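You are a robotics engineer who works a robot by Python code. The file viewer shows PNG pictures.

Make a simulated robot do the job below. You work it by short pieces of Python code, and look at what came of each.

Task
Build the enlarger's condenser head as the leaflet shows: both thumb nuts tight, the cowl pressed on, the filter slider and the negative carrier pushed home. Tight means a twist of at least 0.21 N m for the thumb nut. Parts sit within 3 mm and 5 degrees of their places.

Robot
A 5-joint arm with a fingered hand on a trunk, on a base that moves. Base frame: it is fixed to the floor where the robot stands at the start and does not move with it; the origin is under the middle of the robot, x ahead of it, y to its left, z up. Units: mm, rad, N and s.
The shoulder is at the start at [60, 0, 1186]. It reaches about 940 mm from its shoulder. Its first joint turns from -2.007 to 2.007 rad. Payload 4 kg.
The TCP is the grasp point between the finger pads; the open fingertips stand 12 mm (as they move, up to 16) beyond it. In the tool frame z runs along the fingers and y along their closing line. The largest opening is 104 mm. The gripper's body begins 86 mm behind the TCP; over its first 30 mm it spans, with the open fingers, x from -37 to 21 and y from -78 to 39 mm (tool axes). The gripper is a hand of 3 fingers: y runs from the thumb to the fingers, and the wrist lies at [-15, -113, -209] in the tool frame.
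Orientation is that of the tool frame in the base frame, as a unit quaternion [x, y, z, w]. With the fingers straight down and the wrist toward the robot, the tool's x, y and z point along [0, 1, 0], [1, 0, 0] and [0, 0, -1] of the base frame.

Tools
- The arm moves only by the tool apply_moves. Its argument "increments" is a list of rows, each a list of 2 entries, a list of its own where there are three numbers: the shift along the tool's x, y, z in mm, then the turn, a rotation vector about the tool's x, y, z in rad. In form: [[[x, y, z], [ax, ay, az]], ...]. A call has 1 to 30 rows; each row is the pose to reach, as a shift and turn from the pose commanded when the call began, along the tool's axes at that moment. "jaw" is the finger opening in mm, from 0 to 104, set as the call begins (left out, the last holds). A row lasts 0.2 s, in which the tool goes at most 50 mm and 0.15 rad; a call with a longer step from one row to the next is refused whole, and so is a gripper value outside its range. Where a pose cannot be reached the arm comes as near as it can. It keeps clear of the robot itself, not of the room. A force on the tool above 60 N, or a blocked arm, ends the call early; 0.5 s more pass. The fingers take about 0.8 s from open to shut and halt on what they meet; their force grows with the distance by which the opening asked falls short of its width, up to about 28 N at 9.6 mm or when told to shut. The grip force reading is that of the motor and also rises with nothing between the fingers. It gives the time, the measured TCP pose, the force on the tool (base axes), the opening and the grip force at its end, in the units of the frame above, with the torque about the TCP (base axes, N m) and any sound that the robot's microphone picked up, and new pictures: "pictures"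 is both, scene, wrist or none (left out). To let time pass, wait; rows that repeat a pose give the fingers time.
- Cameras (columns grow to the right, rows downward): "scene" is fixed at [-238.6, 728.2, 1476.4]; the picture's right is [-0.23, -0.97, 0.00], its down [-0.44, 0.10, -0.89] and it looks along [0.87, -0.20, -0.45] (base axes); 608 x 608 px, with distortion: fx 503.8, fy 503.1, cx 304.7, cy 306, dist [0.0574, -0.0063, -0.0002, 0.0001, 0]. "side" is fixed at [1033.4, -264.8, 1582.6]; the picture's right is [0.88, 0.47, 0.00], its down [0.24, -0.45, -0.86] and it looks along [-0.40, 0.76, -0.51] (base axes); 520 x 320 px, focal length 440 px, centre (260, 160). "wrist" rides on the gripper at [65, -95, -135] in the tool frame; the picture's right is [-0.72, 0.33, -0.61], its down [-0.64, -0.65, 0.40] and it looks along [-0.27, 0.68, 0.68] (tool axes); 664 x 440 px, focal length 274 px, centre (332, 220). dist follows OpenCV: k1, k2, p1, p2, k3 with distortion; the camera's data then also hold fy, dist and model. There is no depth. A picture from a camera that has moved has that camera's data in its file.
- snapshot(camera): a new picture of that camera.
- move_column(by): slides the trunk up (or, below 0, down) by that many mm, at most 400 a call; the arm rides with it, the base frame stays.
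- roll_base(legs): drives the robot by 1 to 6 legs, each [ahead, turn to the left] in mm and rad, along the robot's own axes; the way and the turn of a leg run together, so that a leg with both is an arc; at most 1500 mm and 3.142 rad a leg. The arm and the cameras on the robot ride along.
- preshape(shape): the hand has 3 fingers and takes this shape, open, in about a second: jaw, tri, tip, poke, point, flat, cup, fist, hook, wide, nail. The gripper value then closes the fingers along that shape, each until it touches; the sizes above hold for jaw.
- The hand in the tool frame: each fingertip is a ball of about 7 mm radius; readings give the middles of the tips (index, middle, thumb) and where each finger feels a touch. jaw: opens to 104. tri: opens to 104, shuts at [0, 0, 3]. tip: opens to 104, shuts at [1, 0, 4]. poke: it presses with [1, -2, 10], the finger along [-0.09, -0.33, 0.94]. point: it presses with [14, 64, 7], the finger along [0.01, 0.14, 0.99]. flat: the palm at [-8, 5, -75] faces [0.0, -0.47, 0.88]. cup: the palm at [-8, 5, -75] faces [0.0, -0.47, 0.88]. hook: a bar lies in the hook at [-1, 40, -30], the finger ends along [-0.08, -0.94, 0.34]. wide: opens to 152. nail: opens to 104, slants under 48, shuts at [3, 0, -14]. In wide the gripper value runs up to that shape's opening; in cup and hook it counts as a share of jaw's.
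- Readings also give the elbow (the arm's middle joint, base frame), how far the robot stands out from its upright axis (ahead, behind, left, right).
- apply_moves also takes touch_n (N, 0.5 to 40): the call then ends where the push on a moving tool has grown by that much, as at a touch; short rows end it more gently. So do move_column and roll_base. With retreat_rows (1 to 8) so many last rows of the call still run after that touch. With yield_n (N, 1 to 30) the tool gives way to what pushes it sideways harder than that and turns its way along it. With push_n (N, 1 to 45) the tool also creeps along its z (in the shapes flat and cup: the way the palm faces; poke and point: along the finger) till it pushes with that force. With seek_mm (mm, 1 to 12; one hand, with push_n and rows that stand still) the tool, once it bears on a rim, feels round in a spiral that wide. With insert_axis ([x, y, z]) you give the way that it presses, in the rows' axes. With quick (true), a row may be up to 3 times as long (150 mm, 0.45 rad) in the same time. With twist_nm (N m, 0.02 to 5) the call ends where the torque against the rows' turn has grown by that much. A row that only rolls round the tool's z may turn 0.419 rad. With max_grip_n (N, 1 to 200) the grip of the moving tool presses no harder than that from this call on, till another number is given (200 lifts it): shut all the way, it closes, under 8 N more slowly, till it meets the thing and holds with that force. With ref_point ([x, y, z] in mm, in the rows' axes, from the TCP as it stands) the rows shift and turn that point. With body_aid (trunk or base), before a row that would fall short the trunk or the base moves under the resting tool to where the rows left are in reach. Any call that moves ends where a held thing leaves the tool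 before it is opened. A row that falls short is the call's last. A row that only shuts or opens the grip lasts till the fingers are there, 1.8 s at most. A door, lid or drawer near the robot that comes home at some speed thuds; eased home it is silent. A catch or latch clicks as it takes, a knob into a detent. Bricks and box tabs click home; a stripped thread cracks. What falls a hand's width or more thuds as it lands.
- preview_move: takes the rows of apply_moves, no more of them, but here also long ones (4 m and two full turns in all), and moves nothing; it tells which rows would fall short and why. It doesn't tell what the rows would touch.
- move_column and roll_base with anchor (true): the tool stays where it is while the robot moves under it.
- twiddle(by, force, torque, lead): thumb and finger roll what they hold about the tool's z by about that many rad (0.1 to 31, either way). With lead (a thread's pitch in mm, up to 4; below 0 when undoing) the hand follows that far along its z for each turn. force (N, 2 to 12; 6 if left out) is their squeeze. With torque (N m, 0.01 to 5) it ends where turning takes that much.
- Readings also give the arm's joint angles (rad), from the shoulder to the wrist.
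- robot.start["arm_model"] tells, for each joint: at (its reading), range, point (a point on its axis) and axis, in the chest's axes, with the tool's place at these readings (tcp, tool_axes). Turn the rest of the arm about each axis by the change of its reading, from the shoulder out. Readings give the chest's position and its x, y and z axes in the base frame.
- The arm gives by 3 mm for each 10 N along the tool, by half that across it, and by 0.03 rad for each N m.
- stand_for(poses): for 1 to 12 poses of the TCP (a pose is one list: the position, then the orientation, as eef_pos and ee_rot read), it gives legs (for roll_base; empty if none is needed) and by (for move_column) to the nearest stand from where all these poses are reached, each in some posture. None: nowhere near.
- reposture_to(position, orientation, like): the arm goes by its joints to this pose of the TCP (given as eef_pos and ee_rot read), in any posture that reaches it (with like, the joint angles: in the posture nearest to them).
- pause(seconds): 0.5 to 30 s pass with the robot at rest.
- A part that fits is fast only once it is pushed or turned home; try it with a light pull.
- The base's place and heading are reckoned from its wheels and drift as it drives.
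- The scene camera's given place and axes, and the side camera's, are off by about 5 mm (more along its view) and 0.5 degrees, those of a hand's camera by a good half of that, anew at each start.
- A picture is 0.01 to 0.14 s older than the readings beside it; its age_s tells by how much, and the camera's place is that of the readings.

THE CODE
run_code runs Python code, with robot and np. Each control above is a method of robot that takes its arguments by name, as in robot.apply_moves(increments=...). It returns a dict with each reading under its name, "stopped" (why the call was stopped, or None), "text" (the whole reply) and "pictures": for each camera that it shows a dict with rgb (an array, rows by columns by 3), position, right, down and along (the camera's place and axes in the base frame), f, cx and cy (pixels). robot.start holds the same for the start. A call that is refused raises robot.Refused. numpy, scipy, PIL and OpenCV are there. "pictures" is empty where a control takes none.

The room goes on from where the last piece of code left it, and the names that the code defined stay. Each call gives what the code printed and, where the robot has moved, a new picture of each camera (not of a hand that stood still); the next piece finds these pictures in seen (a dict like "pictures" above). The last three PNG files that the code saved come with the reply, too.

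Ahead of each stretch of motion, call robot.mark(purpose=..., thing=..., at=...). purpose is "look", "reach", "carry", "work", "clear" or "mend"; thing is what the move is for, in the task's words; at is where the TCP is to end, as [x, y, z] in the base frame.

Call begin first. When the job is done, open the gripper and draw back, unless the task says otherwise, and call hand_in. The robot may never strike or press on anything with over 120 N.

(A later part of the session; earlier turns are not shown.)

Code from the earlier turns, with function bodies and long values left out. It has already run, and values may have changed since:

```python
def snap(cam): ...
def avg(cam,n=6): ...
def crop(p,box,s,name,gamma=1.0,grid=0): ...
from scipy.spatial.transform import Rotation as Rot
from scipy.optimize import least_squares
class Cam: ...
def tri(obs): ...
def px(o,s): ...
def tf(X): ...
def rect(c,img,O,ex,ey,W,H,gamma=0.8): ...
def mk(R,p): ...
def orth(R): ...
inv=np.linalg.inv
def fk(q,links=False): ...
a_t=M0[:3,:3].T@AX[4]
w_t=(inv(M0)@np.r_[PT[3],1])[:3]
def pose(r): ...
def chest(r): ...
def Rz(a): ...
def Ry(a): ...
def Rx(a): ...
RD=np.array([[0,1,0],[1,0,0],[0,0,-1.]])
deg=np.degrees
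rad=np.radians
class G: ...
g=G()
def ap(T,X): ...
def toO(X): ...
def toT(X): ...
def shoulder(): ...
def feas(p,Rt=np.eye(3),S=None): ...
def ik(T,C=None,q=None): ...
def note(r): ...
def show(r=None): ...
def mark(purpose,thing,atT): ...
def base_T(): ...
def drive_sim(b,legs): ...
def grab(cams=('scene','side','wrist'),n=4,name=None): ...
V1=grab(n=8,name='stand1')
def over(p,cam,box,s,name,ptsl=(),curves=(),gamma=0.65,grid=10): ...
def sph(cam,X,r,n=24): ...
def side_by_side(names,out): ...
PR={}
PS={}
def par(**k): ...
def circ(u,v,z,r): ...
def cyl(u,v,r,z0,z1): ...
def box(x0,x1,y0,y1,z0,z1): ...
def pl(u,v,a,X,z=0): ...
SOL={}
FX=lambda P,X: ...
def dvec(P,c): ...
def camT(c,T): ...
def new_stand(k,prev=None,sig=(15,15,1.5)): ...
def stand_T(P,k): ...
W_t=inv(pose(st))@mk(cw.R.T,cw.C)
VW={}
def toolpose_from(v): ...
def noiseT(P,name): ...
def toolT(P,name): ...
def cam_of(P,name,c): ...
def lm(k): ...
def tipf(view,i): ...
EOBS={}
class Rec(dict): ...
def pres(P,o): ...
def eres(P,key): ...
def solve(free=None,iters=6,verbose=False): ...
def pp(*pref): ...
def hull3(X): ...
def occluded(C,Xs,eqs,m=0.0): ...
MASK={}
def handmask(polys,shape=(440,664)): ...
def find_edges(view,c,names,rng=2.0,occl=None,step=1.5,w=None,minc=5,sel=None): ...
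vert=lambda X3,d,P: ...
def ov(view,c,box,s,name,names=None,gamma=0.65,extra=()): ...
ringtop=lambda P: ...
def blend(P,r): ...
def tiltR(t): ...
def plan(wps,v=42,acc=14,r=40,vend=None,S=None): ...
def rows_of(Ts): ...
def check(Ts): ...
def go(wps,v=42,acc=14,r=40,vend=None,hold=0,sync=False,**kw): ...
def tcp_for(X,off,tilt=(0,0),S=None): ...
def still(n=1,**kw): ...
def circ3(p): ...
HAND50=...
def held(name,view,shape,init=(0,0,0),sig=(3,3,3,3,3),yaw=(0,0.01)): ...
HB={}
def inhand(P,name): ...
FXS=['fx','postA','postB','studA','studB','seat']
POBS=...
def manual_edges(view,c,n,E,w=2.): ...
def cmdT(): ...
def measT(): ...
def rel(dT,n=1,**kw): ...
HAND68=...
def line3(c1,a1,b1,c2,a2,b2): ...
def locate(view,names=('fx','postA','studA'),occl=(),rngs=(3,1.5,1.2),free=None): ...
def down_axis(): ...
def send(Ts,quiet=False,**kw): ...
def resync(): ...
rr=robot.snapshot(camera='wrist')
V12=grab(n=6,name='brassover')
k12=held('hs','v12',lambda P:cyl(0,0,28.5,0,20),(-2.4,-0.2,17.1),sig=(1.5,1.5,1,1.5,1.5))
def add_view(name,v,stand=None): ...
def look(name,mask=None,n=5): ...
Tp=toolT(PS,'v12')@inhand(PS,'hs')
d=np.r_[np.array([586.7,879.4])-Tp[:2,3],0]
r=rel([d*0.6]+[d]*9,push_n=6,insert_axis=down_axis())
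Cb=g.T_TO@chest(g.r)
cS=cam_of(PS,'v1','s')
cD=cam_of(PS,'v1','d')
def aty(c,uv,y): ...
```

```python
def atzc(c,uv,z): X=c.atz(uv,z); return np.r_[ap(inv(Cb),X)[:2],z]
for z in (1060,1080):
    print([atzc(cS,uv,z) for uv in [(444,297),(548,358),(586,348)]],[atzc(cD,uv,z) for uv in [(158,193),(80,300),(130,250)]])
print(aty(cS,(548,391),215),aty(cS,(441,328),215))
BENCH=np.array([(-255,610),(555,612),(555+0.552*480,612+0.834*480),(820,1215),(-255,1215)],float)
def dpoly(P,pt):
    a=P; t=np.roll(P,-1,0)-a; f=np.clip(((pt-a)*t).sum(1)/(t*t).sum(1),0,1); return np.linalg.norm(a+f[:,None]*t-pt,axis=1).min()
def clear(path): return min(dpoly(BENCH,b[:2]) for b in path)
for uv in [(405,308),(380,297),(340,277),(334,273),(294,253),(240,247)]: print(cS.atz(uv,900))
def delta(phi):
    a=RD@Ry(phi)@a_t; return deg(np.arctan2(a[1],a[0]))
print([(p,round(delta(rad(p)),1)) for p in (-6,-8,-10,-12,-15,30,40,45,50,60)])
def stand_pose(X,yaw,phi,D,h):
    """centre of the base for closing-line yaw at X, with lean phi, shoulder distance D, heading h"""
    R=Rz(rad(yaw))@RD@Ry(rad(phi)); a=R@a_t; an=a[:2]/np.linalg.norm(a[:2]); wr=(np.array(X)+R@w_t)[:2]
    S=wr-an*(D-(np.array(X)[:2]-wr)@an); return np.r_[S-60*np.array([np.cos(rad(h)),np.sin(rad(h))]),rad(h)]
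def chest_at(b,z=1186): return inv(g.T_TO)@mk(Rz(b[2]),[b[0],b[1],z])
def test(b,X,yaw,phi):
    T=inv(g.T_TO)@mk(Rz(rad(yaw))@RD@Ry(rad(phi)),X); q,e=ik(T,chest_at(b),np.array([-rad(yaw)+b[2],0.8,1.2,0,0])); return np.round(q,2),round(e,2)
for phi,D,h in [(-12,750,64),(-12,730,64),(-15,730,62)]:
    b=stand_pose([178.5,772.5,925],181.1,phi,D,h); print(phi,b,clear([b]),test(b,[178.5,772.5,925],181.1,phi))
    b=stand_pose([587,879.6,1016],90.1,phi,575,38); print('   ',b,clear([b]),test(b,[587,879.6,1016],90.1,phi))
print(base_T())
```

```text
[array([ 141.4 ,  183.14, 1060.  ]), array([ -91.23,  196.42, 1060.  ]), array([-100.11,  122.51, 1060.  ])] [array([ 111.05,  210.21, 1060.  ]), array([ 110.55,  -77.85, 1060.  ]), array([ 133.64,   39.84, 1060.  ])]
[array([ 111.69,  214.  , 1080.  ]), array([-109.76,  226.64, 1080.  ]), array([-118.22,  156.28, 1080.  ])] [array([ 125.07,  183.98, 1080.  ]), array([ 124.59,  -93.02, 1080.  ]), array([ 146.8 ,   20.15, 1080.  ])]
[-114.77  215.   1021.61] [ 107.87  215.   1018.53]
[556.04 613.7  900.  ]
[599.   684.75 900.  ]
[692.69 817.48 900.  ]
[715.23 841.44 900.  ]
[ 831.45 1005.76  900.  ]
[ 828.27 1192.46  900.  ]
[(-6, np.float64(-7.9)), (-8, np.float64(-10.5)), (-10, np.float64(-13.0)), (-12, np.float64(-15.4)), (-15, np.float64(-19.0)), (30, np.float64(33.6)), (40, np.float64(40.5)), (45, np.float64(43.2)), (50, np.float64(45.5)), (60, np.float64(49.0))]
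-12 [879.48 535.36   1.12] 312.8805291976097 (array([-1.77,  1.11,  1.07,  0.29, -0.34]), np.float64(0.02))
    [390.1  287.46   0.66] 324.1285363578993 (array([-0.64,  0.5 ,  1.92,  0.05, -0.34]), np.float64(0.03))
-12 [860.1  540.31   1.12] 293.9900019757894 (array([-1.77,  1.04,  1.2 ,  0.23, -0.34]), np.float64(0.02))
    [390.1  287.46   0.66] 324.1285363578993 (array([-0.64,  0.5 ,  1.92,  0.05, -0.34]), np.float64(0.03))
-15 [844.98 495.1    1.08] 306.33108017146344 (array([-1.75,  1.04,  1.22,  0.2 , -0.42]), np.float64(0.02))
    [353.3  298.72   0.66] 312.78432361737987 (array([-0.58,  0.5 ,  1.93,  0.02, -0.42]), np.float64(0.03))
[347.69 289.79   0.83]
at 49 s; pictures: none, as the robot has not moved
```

```python
BENCH=np.array([(-255,610),(556,612),(833,1006),(830,1215),(-255,1215)],float)
def arc_to(b,goal,back=False):
    """turn in place, then one arc, ending at goal (u,v,heading)"""
    d=goal[:2]-b[:2]; ch=np.arctan2(d[1],d[0])+(np.pi if back else 0); t=2*((goal[2]-ch+np.pi)%(2*np.pi)-np.pi)
    L=np.linalg.norm(d)*((t/2)/np.sin(t/2) if abs(t)>1e-6 else 1); t0=(goal[2]-t-b[2]+np.pi)%(2*np.pi)-np.pi
    return [[0.,float(t0)],[float(-L if back else L),float(t)]]
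goal=stand_pose([178.5,772.5,925],181.1,-12,772,65); legs=arc_to(base_T(),goal); path=drive_sim(base_T(),legs)
print(goal,legs,clear(path),test(goal,[178.5,772.5,925],181.1,-12))
assert clear(path)>312
p0=cmdT(); S=toT(shoulder()); az=base_T()[2]+rad(80); pc=np.array([S[0]+430*np.cos(az),S[1]+430*np.sin(az),1140]); print(pc)
mark('clear','brass lens cell',pc)
r=still(1,jaw=72)
r=go([[*p0[:2],1060],[520,770,1130],[320,750,1140],pc],r=[35,80,120],v=46,acc=14)
mark('reach','filter bridge',[178.5,772.5,926])
def drive(legs,k):
    C0=chest(g.r); r=note(robot.roll_base(legs=legs)); g.cmd=chest(r)@inv(C0)@g.cmd; g.cmd[:3,3]=r['eef_pos']
    new_stand(k,g.stand); g.T_TO=stand_T(PS,k); show(); b=base_T(); print('base',b[:2],deg(b[2]),r['stands out']); return r
r=drive(arc_to(base_T(),goal),2)
```

```text
[901.74 529.47   1.13] [[0.0, -1.1510046815424193], [660.1842233276943, 1.4523828049879057]] 321.69078435778636 (array([-1.76,  1.19,  0.9 ,  0.37, -0.34]), np.float64(0.02))
[ 124.9   674.27 1140.  ]
t 50.8 TCP(T) [584.04 880.35 997.6 ] yaw 68.7 z [-0.002, -0.002, -1.0] F [0.1, -0.5, -0.8] M [-0.05, -0.01, 0.01] w 72.9 gf 0.0 stop None
    mean force : [-0.19, -0.04, -0.15]
    joints allow a turn about the tool's z of : [0.0, 0.0]
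    err [ 0.8  0.1 -1.4] [0.0027, 0.0009, 0.0011] rows 1
t 54.4 TCP(T) [ 123.61  674.83 1138.7 ] yaw 125.6 z [-0.001, -0.006, -1.0] F [-0.2, 0.4, -0.4] M [-0.01, -0.04, 0.02] w 73.3 gf 0.0 stop None
    joints allow a turn about the tool's z of : [0.0, 0.0]
    err [0.72 1.21 1.3 ] [0.0039, 0.0041, 0.0038] rows 16
t 61.7 TCP(T) [ 551.1   842.42 1140.2 ] yaw 144.4 z [0.001, -0.004, -1.0] F [0.5, -0.5, -0.4] M [0.0, 0.03, 0.01] w 73.3 gf 0.1 stop None
    cut short : leg 2
base [888.   551.86] 66.61138382395869 [286.0, 286.0, 493.0, 326.0]
at 62 s; pictures: scene, wrist, side
```

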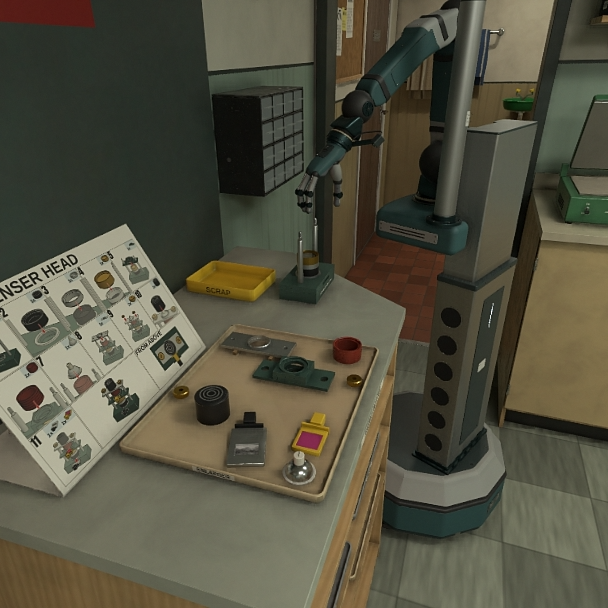

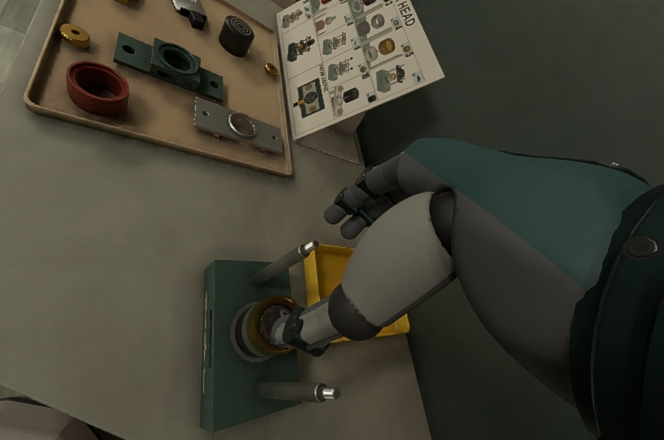

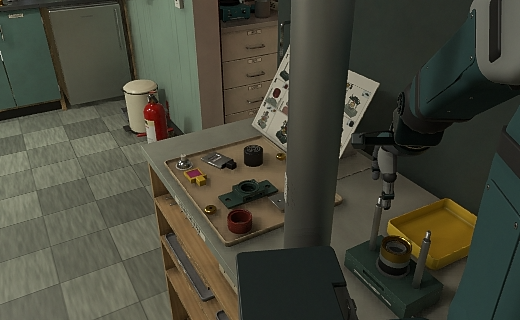

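```python
print(g.r['text'])
look('v13',HAND68)
TRAY=['red','nut1','nut2','cowl','brwing','brh1','brh2','plate']
ov('v13','w',(40,0,380,440),3,'a.png',TRAY+FXS,gamma=0.55)
```

```text
time_s: 61.7
eef_pos: [910.5, 422.6, 1140.2]
ee_rot: [-0.195, 0.981, -0.002, -0.001]
ft_force: [0.5, -0.5, -0.4]
torque: [0.0, 0.03, 0.01]
gripper_width: 73.3
grip_force: 0.1
shape: jaw
fingertips: [[6.1, 44.2, 3.5], [-12.1, 42.8, 3.9], [-0.5, -44.3, 2.9]]
joint angles: [-1.365, -0.087, 0.0, 2.286, 0.0, 0.3, 0.005]
elbow: [1088.1, 40.2, 1529.7]
trunk travel left (down, up): [-699.0, 291.0]
robot x, y, heading: [1044.1, -2.2, 0.606]
stands out: [286.0, 286.0, 493.0, 326.0]
chest position: [1043.0, -2.1, 1185.0]
chest axes: [[0.822, 0.5695, 0.0002], [-0.5695, 0.822, -0.0002], [-0.0002, 0.0, 1.0]]
cut short: leg 2
at 62 s; pictures: a.png
```

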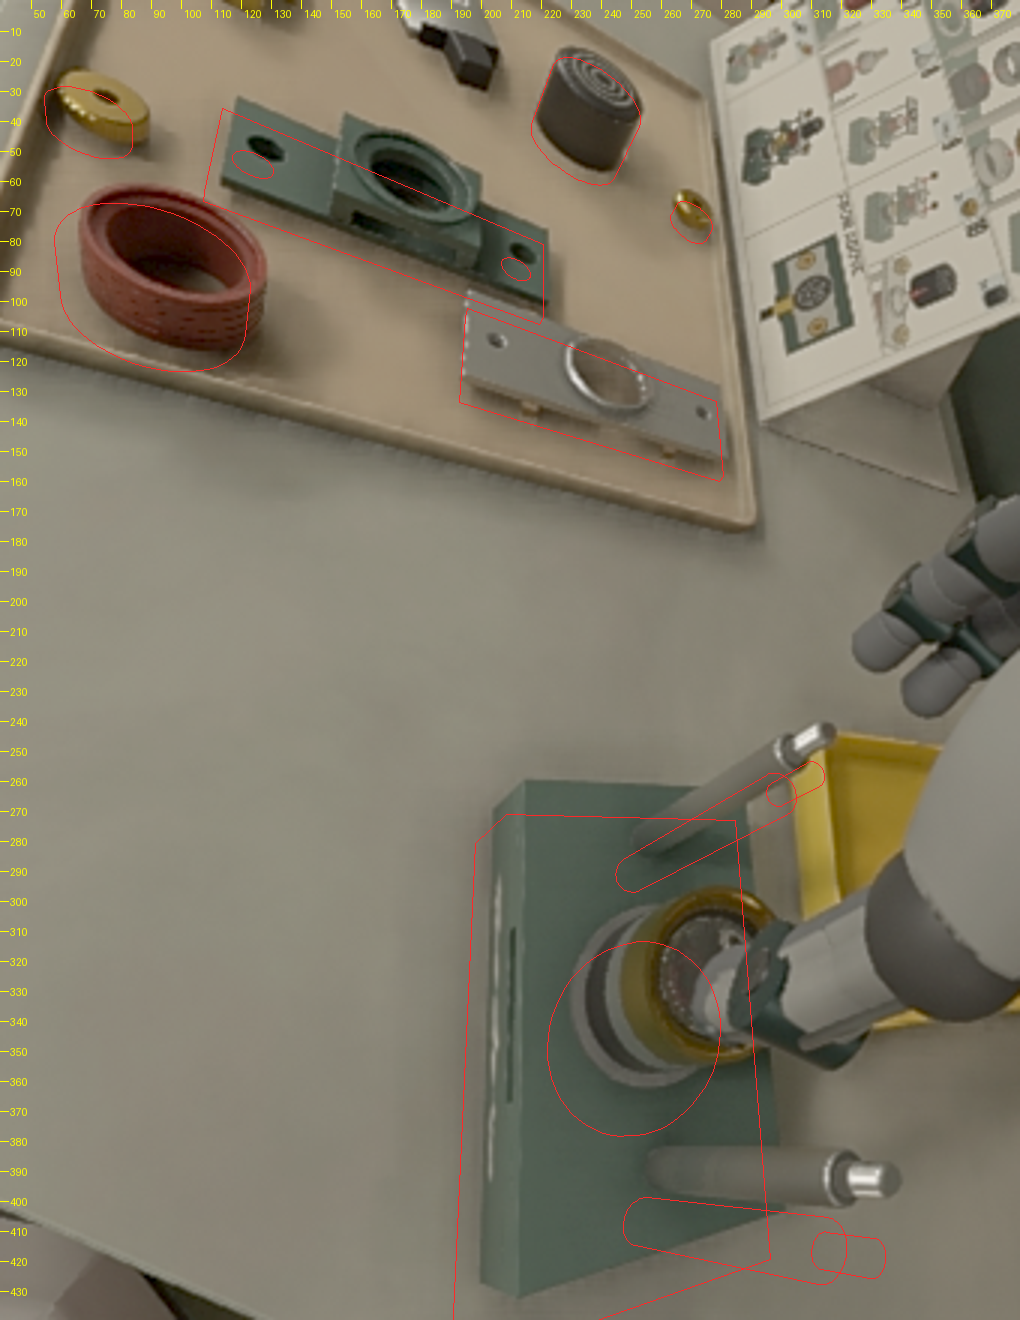

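```python
wq=px((40,0),3)
fxp=lambda x,y,z:(lambda P:FX(P,np.array([[x(P) if callable(x) else x,y(P) if callable(y) else y,P[z]]]))[0])
studA=fxp(lambda P:-P['pd'],0,'studz'); studB=fxp(lambda P:P['pd'],0,'studz')
def relocate(view,seeds,names,occl=(),rngs=(3,1.5,1.2)):
    k=VW[view]['stand']; fr=lambda n:n in(f'o{k}u',f'o{k}v',f'o{k}a')
    n0=len(POBS); POBS.extend([(view,'w',f,uv,2.0) for f,uv in seeds]); 
    if seeds:
        Pn=least_squares(lambda x:np.concatenate([pres({**PS,f'o{k}u':x[0],f'o{k}v':x[1],f'o{k}a':x[2]},o) for o in POBS[n0:]]),[PS[f'o{k}u'],PS[f'o{k}v'],PS[f'o{k}a']])
        PS[f'o{k}u'],PS[f'o{k}v'],PS[f'o{k}a']=Pn.x; print('seed res',np.round(Pn.fun*2,1))
    del POBS[n0:]
    locate(view,names,occl,rngs,free=lambda n:fr(n) or n.startswith('n'+view+'_'))
    pp(f'o{k}'); setframe(k)
def setframe(k=None):
    g.T_TO=stand_T(PS,g.stand if k is None else k); b=base_T(); print('base',b[:2],round(deg(b[2]),2),'clear',round(clear([b])))
relocate('v13',[(studA,wq(828,735)),(studB,wq(892,1180)),(lm('brH1'),wq(265,149)),(lm('brH2'),wq(522,252)),(lm('nut1'),wq(106,96)),(lm('cowl'),wq(603,77))],['red','nut1','nut2','cowl','brwing','brh1','brh2','plate','fx','postA','postB'],occl=['stack','brblock'])
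ov('v13','w',(40,0,380,440),3,'a.png',TRAY+FXS,gamma=0.55)
crop(VW['v13']['v']['wrist'],(100,20,290,165),8,'b.png',0.5,10)
```

```text
seed res [-0.  -1.1 -0.1  0.3  0.2 -0.  -0.1  0.3 -0.1  0.9 -0.4  0.5]
v13 {'red': 116, 'nut1': 52, 'nut2': 27, 'cowl': 80, 'brwing': 147, 'brh1': 23, 'brh2': 18, 'plate': 115, 'fx': 219, 'postA': 71, 'postB': 74} [np.float64(0.0), np.float64(-0.02), np.float64(-0.8), np.float64(0.21), np.float64(-0.07), np.float64(-0.0)]
o2u=13.47(0.80)  o2v=-9.11(0.89)  o2a=-0.56(0.12)
base [899.56 541.08] 66.11 clear 322
at 62 s; pictures: a.png, b.png
```

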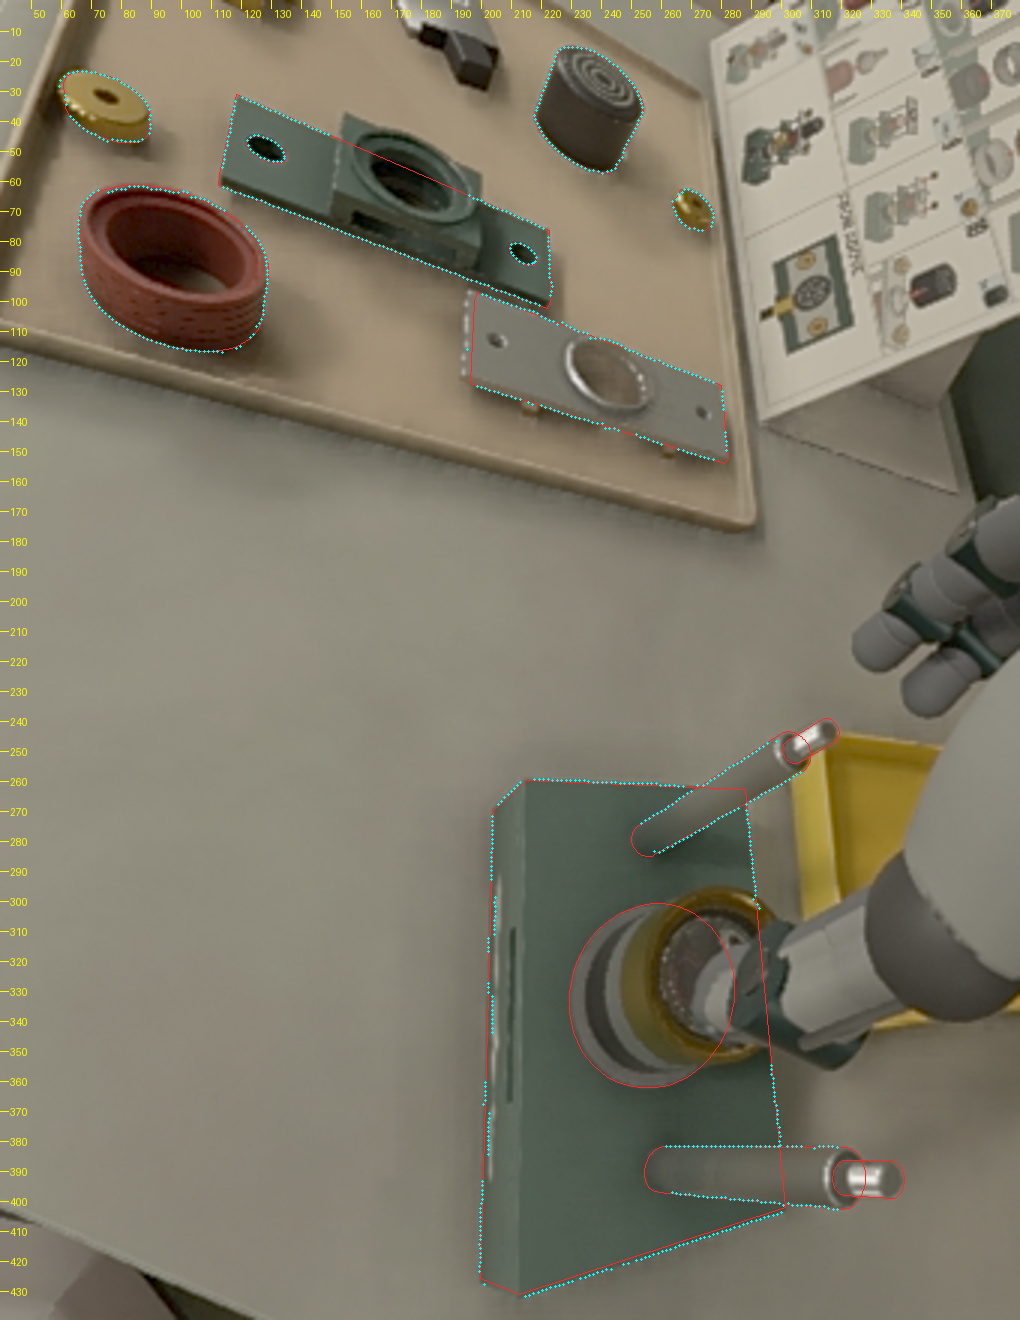

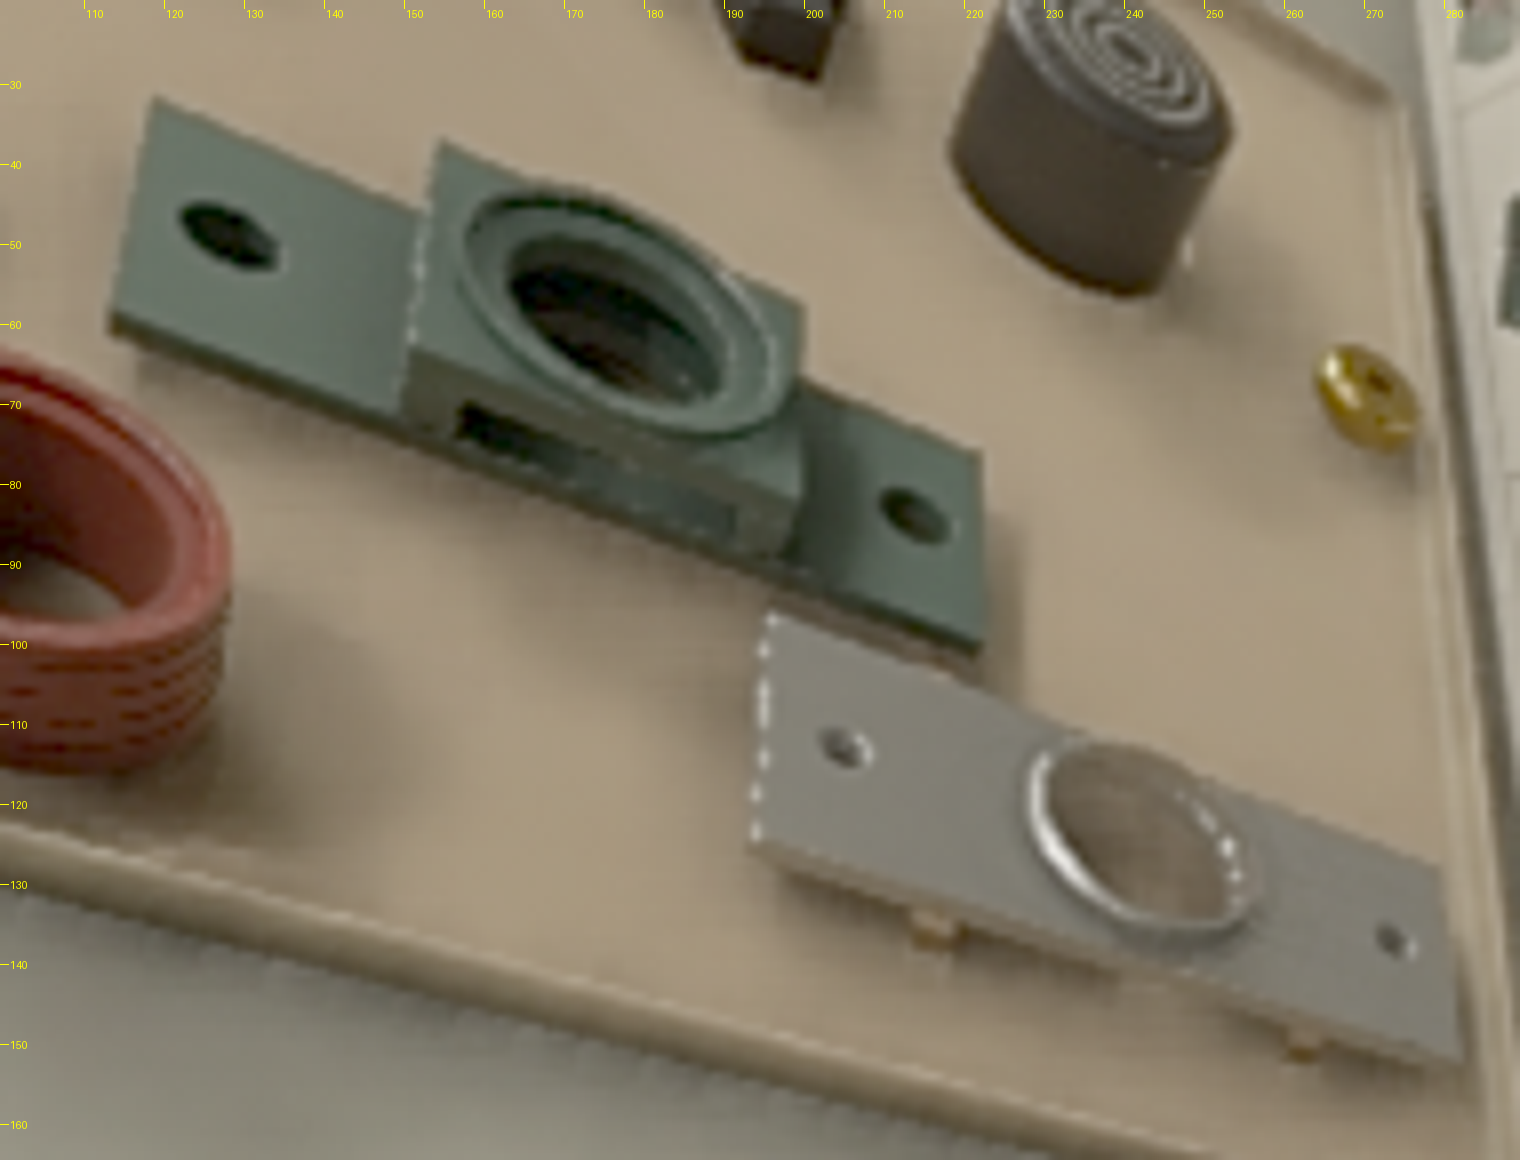

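```python
from scipy.optimize import brentq
def onplane(c,uv,T,ax,val):
    Ti=inv(T); o=ap(Ti,c.C); v=Ti[:3,:3]@c.ray(uv); return o+v*(val-o[ax])/v[ax]
Tbr=mk(Rz(rad(PS['bra'])),[PS['bru'],PS['brv'],0]); cW=cam_of(PS,'v13','w'); wz=px((100,20),8)
for x in [(462,403),(454,435),(738,508),(735,545),(412,345),(800,498),(797,560),(110,314),(110,331)]: print(x,onplane(cW,wz(*x),Tbr,0,29))
def yaw_of(X,tilt):
    T=g.T_TO@feas(toO(X),tiltR(tilt)); y=T[:3,1]; return deg(np.arctan2(y[1],y[0]))
def lean_for(X,yaw,rx=0.):
    return brentq(lambda f:(yaw_of(X,(rx,f))-yaw+180)%360-180,rad(-70),rad(70))
Xb=np.array([PS['bru'],PS['brv'],921.]); phi=lean_for(Xb,180+PS['bra']); print(deg(phi))
tl=(0,phi); p=tcp_for(Xb,[-2,0,3.6],tl); print(p)
Ts,_=plan([[330,780,1130,0,phi*0.7],[*p[:2],1060,*tl],[*p[:2],962,*tl]],r=[120,70],v=44,acc=13,vend=5); print(len(Ts),check(Ts)); print(robot.preview_move(increments=rows_of(Ts))['text'])
```

```text
(462, 403) [ 29.   -23.64 924.56]
(454, 435) [ 29.   -23.76 916.74]
(738, 508) [ 29.    23.13 925.28]
(735, 545) [ 29.    24.75 916.16]
(412, 345) [ 29.   -32.59 932.78]
(800, 498) [ 29.    32.49 933.35]
(797, 560) [ 29.    35.84 918.3 ]
(110, 314) [ 29.   -74.59 914.49]
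(110, 331) [ 29.   -74.41 910.89]
-11.345992447253552
[178.6  769.79 924.14]
15 (np.float64(0.04872263319548593), array([-1.75,  1.1 ,  0.97,  0.4 , -0.32]))
every row is in reach
fingertips at the last pose, as now bent (base frame): [[507.0, 586.0, 957.0], [516.0, 600.0, 960.0], [586.0, 547.0, 959.0]]
at 62 s; pictures: scene, wrist, side
```

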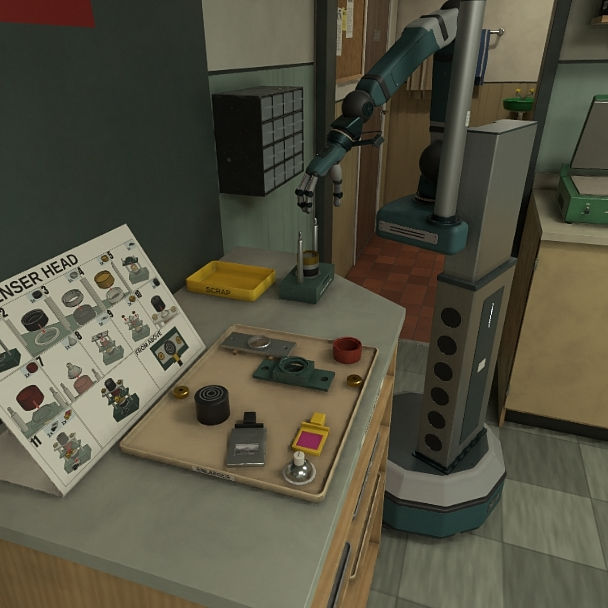

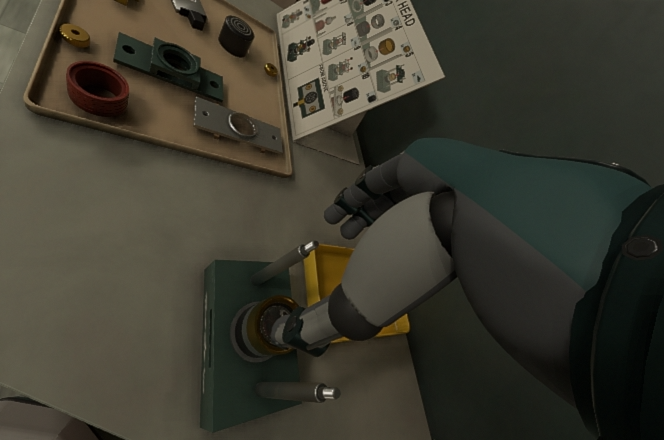

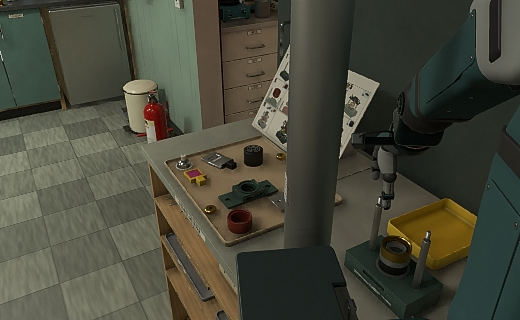

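```python
r=go([[330,780,1130,0,phi*0.7],[*p[:2],1060,*tl],[*p[:2],962,*tl]],r=[120,70],v=44,acc=13,vend=5,jaw=72)
look('v14',HAND68)
ov('v14','w',(0,0,664,440),2.2,'a.png',TRAY+['lamp','neck','fiwin','brblock'],gamma=0.55)
```

```text
t 65.1 TCP(T) [179.23 768.89 963.1 ] yaw -179.1 z [-0.004, 0.191, -0.982] F [0.3, -0.1, -1.2] M [-0.02, -0.02, -0.01] w 73.3 gf 0.0 stop None
    joints allow a turn about the tool's z of : [0.0, 0.0]
    err [ 0.68 -0.61 -1.26] [0.0003, 0.0059, 0.0062] rows 15
at 65 s; pictures: scene, wrist, side, a.png
```

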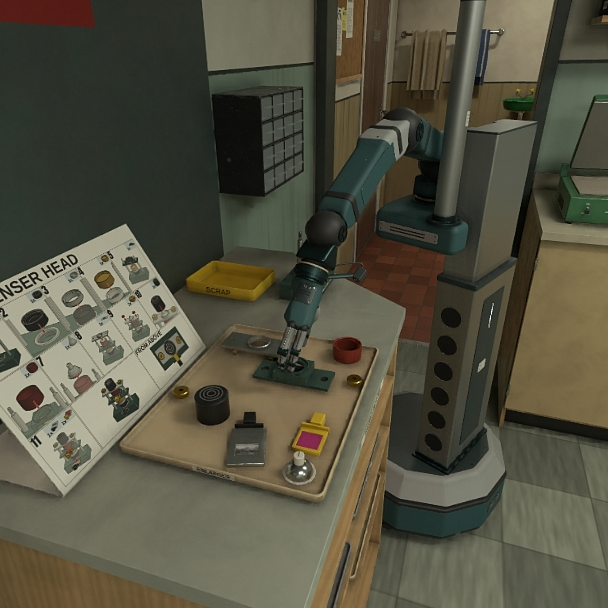

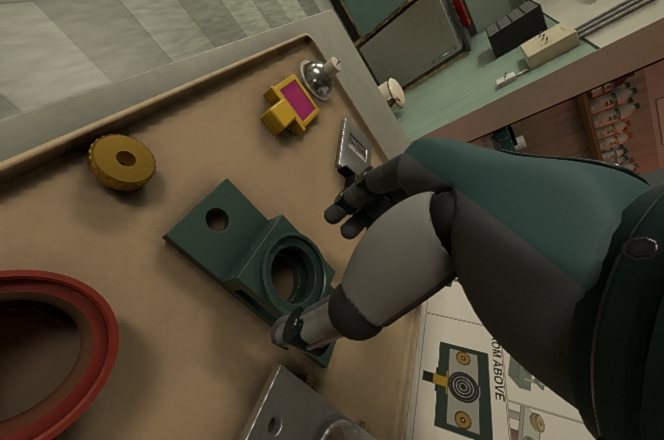

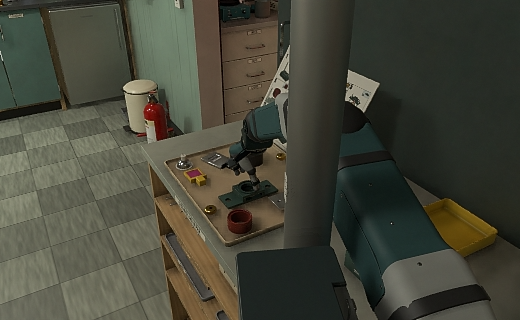

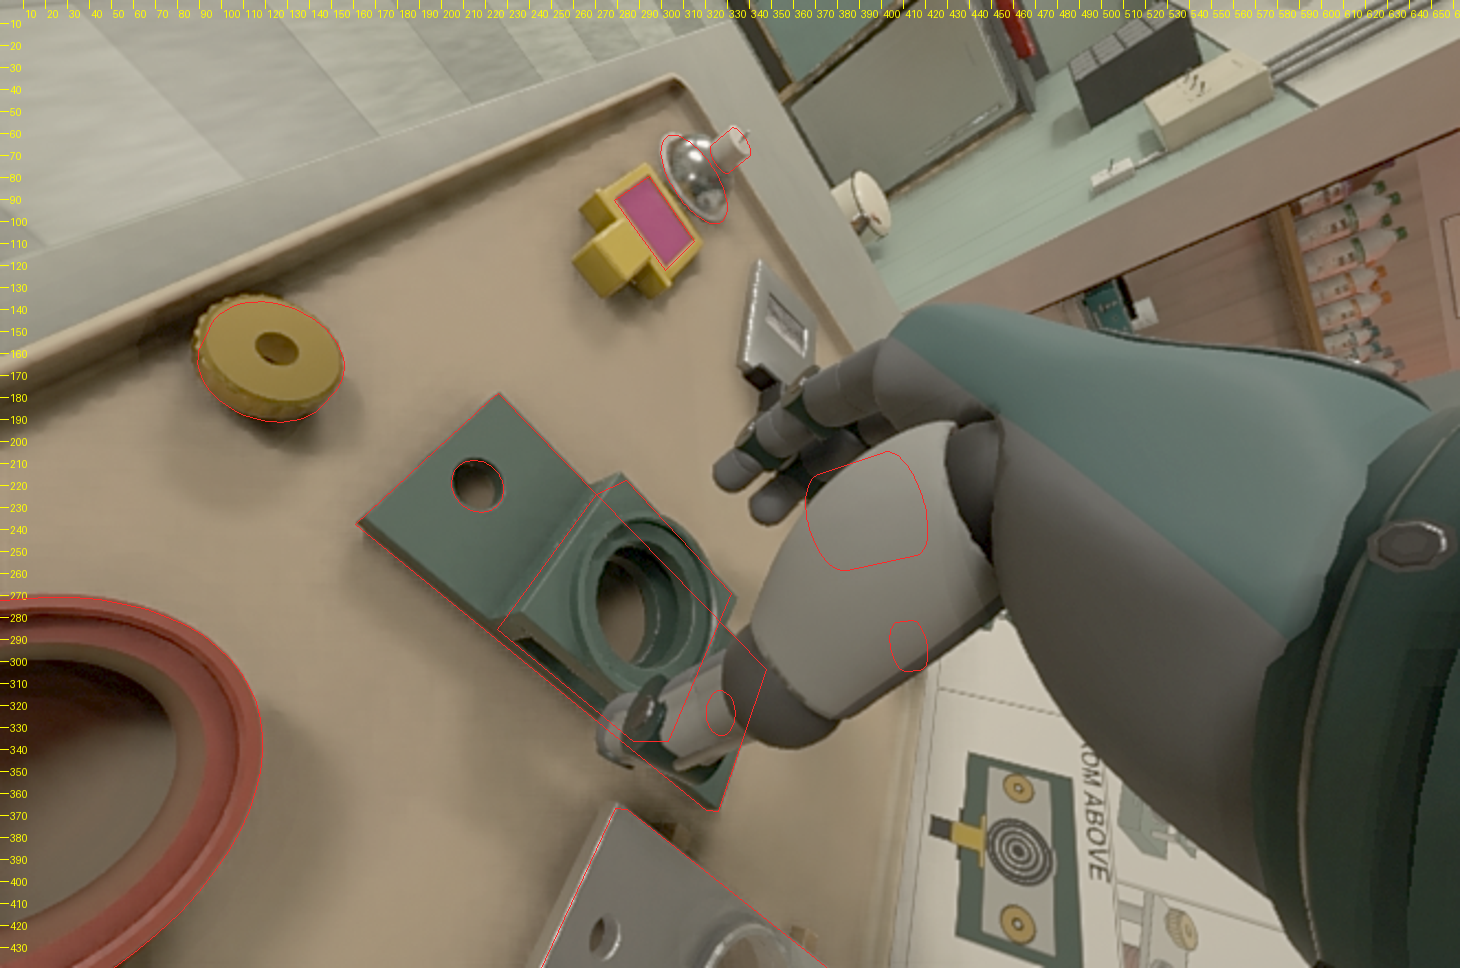

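```python
par(brb=(32.5,0.3),pll=(75,0.3))
for k in list(EOBS):
    if k[2]=='brblock': EOBS.pop(k)
for rg in (2.5,1.3):
    find_edges('v14','w',['red','brwing','brh1','fiwin','nut1','lamp'],rng=rg,minc=3,occl=['brblock','neck']); solve(iters=2)
pp('o2','br','nut1','red'); print([round(PS[f'nv14_{i}'],2) for i in range(6)]); setframe()
Tn=toolT(PS,'v14'); print(Tn[:3,3],deg(np.arctan2(Tn[1,1],Tn[0,1])),cmdT())
Xb=np.array([PS['bru'],PS['brv'],920.8]); p=tcp_for(Xb,[-1.5,0,3.0],tl); print(p)
g.cmd[:3,3]=toO(Tn[:3,3])
r=go([[*p[:2],945],p],acc=7,v=12,r=5,touch_n=3)
assert r['stopped'] is None
r=still(1,jaw=0,max_grip_n=22); print(r['fingertips'])
```

```text
brassu=154.40(5.00)  brassv=897.60(5.00)  brassr=27.00(5.00)  brassh=21.00(5.00)  redu=281.26(0.78)  redv=693.33(0.75)  redr=29.34(0.07)  redh=34.00(5.00)  nut1u=193.49(0.75)  nut1v=657.38(0.67)  nut1r=13.73(0.06)  nut1h=13.00(5.00)  bru=178.37(0.84)  brv=772.95(0.70)  bra=1.11(0.10)  brw=28.85(0.06)  brl=75.13(0.08)  brz0=908.82(0.42)  brz1=915.28(0.41)  brb=32.50(0.30)  brz2=930.00(5.00)  brhr=7.88(0.04)  brassb=908.00(3.00)  brasst=927.00(0.70)  redb=909.13(0.45)  redt=937.18(0.46)  nut1b=908.94(0.47)  nut1t=918.84(0.45)  o2u=13.58(0.99)  o2v=-8.79(1.65)  o2a=-0.60(0.11)
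[np.float64(-0.12), np.float64(0.1), np.float64(-1.01), np.float64(0.07), np.float64(-0.0), np.float64(-0.03)]
base [899.56 541.56] 66.07 clear 322
[179.39 769.75 962.59] -179.08028130927596 [178.89 770.69 962.  ]
[178.42 770.89 923.45]
t 67.2 TCP(T) [179.21 771.82 922.8 ] yaw -179.3 z [-0.004, 0.193, -0.981] F [-0.2, 0.6, 0.3] M [-0.01, 0.01, 0.0] w 73.3 gf 0.0 stop None
    joints allow a turn about the tool's z of : [0.0, 0.0]
    err [-0.77 -0.82  0.81] [-0.0002, 0.0033, 0.009] rows 5
t 68.5 TCP(T) [178.3  769.86 923.1 ] yaw -179.3 z [-0.002, 0.19, -0.982] F [-1.1, 1.0, 1.1] M [-0.05, -0.06, 0.01] w 51.6 gf 22.6 stop None
    mean force : [-0.55, 0.3, 0.23]
    touch : [[5.8, 27.5, 3.8], [-10.6, 27.9, 3.9], [-0.7, -29.9, 3.8]]
    joints allow a turn about the tool's z of : [0.0, 0.0]
    err [1.07 0.14 0.14] [0.0023, 0.007, 0.0088] rows 1
[[6.4, 32.3, 3.8], [-10.9, 33.0, 3.2], [-0.3, -33.6, 3.9]]
at 68 s; pictures: scene, wrist, side
```

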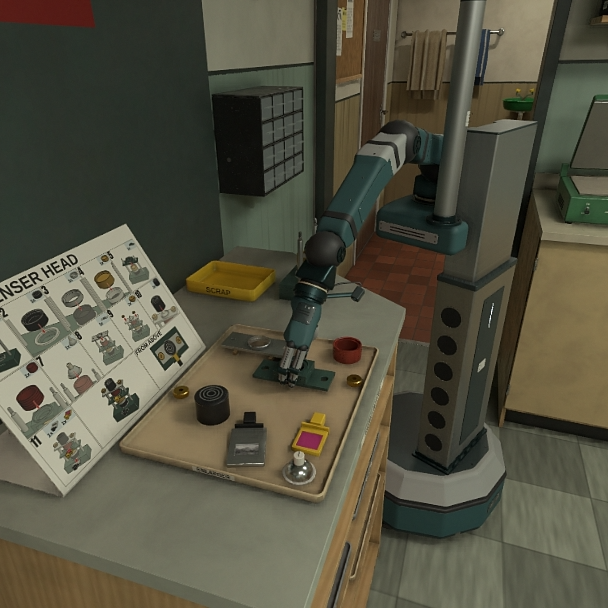

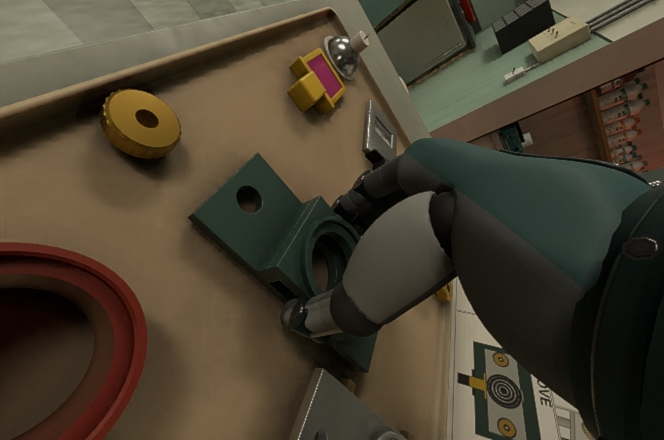

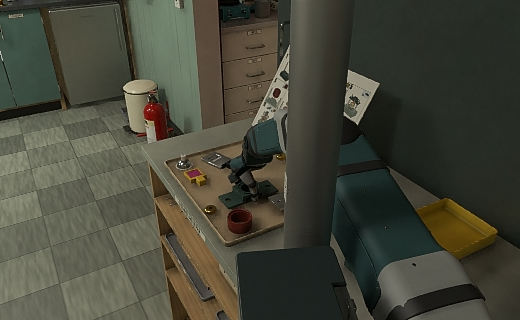

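```python
look('v15',HAND50,n=4)
for rg in (2.5,1.3): locate('v15',['red','nut1','fiwin','lamp'],['neck'],(rg,))
Tbr=mk(Rz(rad(PS['bra'])),[PS['bru'],PS['brv'],PS['brz0']]); H0=inv(toolT(PS,'v15'))@Tbr; print(H0)
p0=cmdT(); S=toT(shoulder()); az=base_T()[2]+rad(88); pc=np.array([S[0]+450*np.cos(az),S[1]+450*np.sin(az),1135]); print(pc)
mark('carry','filter bridge',[587,879.6,1014])
r=go([[*p0[:2],1010],[330,775,1135],pc],r=[45,100],v=42,acc=12,vend=5)
look('v16',HAND50)
HB['hbr']=H0[:3,:3]
def held2(name,view,key,shape):
    SOL[key+'@'+view]=lambda P:ap(toolT(P,view)@inhand(P,name),shape(P)); return key+'@'+view
par(hbrx_=(0,1)); PS.pop('hbrx_'); PR.pop('hbrx_')
HB['hG']=H0[:3,:3]; par(hGx=(H0[0,3],2),hGy=(H0[1,3],2),hGz=(H0[2,3],2),hGrx=(0,2),hGry=(0,2),hGrz=(0,2))
def bridge_solids(view,nm='hG'):
    return [held2(nm,view,'gwing',lambda P:box(-P['brw'],P['brw'],-P['brl'],P['brl'],0,P['brz1']-P['brz0'])),
      held2(nm,view,'brh1',lambda P:circ(0,-P['pd'],P['brz1']-P['brz0'],P['brhr'])),
      held2(nm,view,'brh2',lambda P:circ(0,P['pd'],P['brz1']-P['brz0'],P['brhr'])),
      held2(nm,view,'gblock',lambda P:box(-P['brw'],P['brw'],-32.5,32.5,P['brz1']-P['brz0'],933-P['brz0']))]
B15=bridge_solids('v15'); B16=bridge_solids('v16')
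ov('v15','w',(170,135,400,385),4,'a.png',B15,gamma=0.5); ov('v16','w',(170,135,400,385),4,'b.png',B16,gamma=0.5)
```

```text
v15 {'red': 181, 'nut1': 150, 'fiwin': 71, 'lamp': 71} [np.float64(-0.68), np.float64(0.09), np.float64(-1.33), np.float64(0.16), np.float64(0.08), np.float64(0.04)]
v15 {'red': 201, 'nut1': 148, 'fiwin': 56, 'lamp': 64} [np.float64(-0.75), np.float64(0.09), np.float64(-1.63), np.float64(0.11), np.float64(0.04), np.float64(0.05)]
[[-0.01 -0.98 -0.19  0.9 ]
 [-1.    0.    0.    0.33]
 [-0.    0.19 -0.98 13.64]
 [ 0.    0.    0.    1.  ]]
[ 519.33  793.13 1135.  ]
t 72.1 TCP(T) [ 519.38  793.91 1133.1 ] yaw 168.0 z [0.042, 0.19, -0.981] F [-0.2, 0.9, -1.9] M [-0.01, 0.02, -0.01] w 47.7 gf 22.1 stop None
    touch : [[6.9, 28.4, 2.9], [-11.5, 28.5, 4.7], [1.8, -29.7, 0.6]]
    joints allow a turn about the tool's z of : [0.0, 0.0]
    err [-0.38  0.11  2.01] [0.0025, 0.0024, 0.0053] rows 15
at 72 s; pictures: scene, wrist, side, a.png, b.png
```

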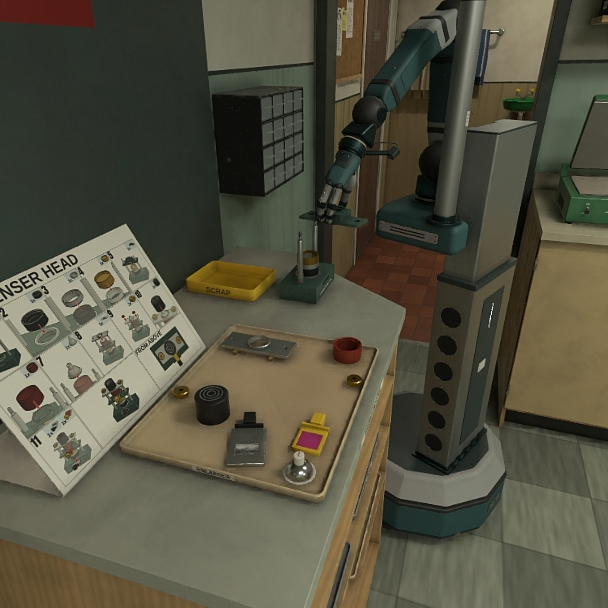

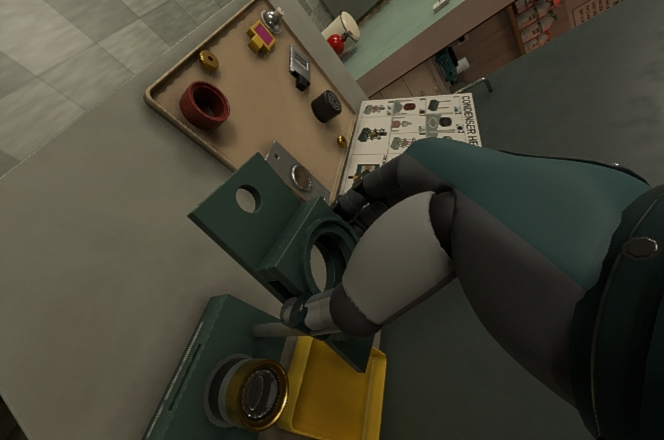

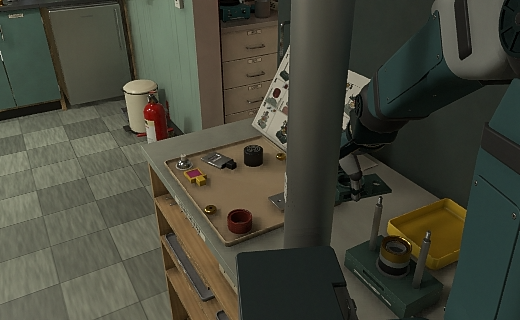

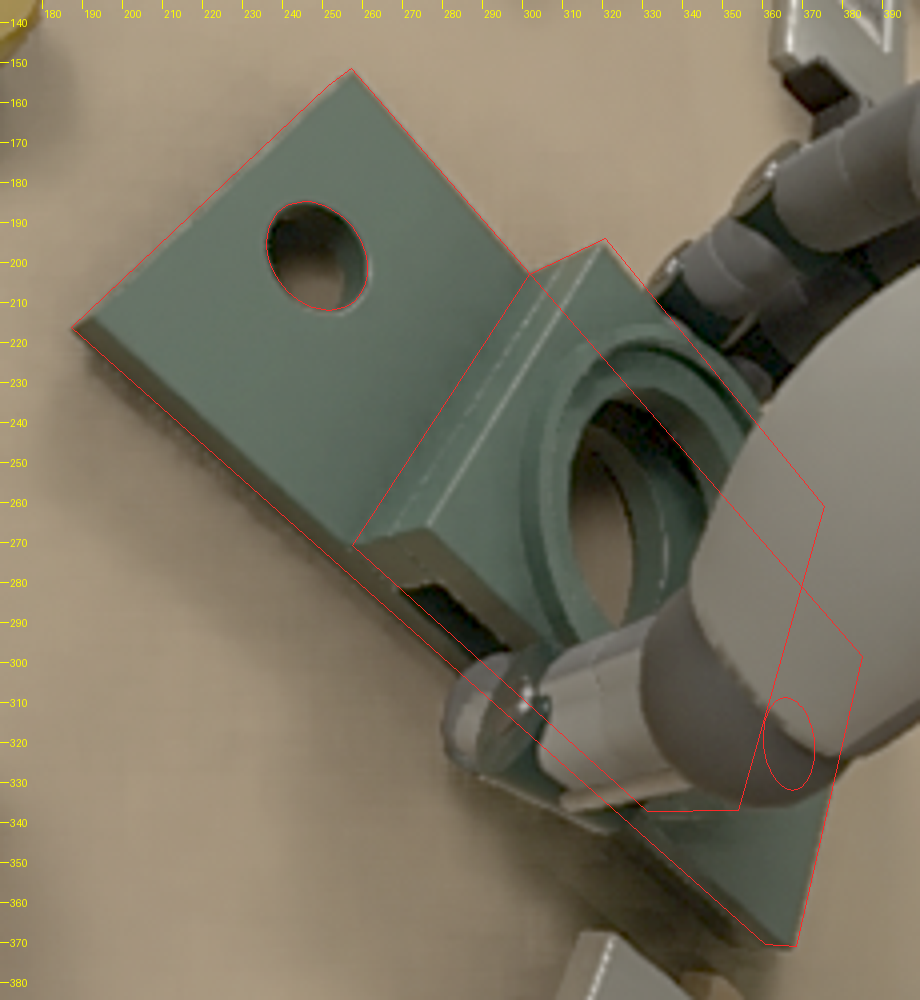

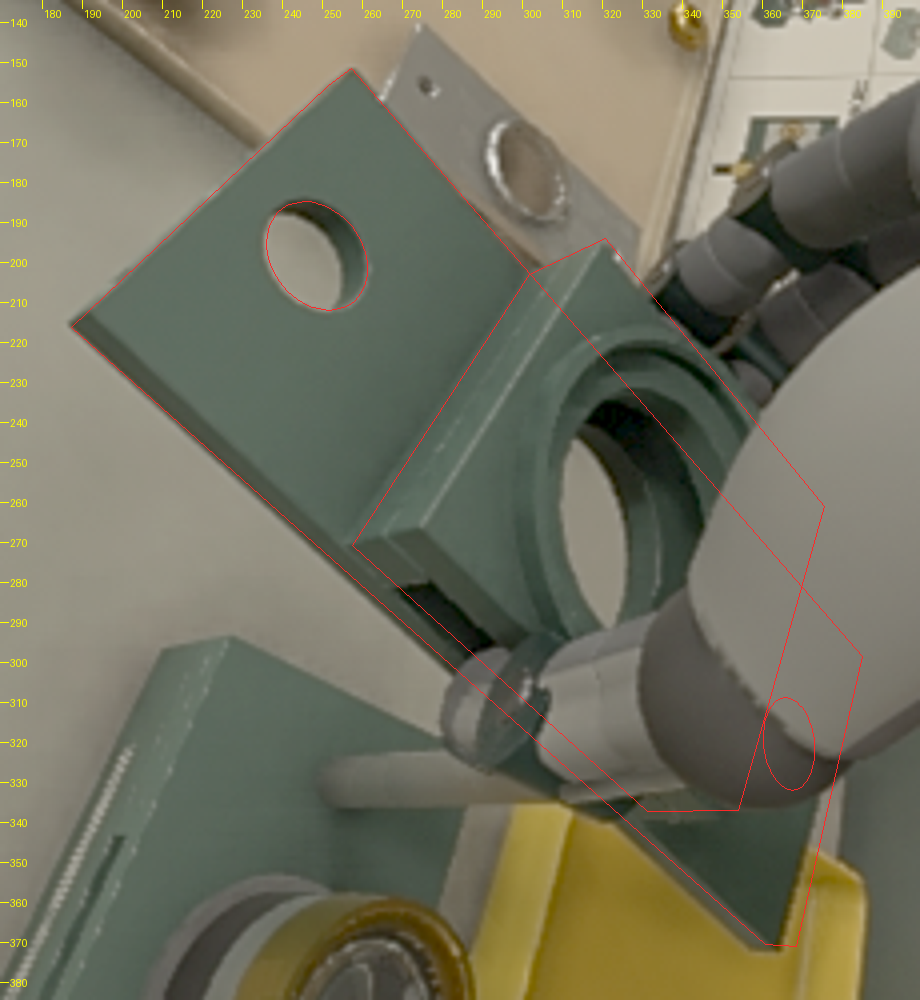

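```python
def fit_held(view,nm,names,occl,cams='w',rngs=(4,2.5,1.5,1.2),minc=4):
    for rg in rngs:
        for c in cams: find_edges(view,c,names,rng=rg if c=='w' else max(1,rg/2.5),minc=minc,occl=occl)
        solve(free=lambda n:n.startswith(nm),iters=3)
    pp(nm); T=toolT(PS,view)@inhand(PS,nm); print(np.round(T,3).tolist()); return T
def drop_held():
    for k in list(EOBS):
        if '@' in k[2]: EOBS.pop(k)
locate('v16',['red','nut1','fiwin','cowl','fx'],B16+['stack','postA'],(2.5,1.3))
Tg=fit_held('v16','hG',B16[:2],B16)
ov('v16','w',(170,135,400,385),4,'a.png',B16,gamma=0.5); ov('v16','s',(285,190,380,240),12,'b.png',B16,gamma=0.5)
```

```text
v16 {'red': 102, 'nut1': 35, 'fiwin': 33, 'cowl': 64, 'fx': 170} [np.float64(1.59), np.float64(-0.5), np.float64(0.43), np.float64(0.05), np.float64(0.02), np.float64(0.01)]
hGx=1.07(0.05)  hGy=0.05(0.17)  hGz=14.95(0.20)  hGrx=-0.51(0.19)  hGry=1.81(0.31)  hGrz=-0.73(0.11)
[[0.976, 0.214, 0.032, 520.96], [-0.214, 0.977, -0.002, 797.096], [-0.032, -0.005, 0.999, 1118.046], [0.0, 0.0, 0.0, 1.0]]
at 72 s; pictures: a.png, b.png
```

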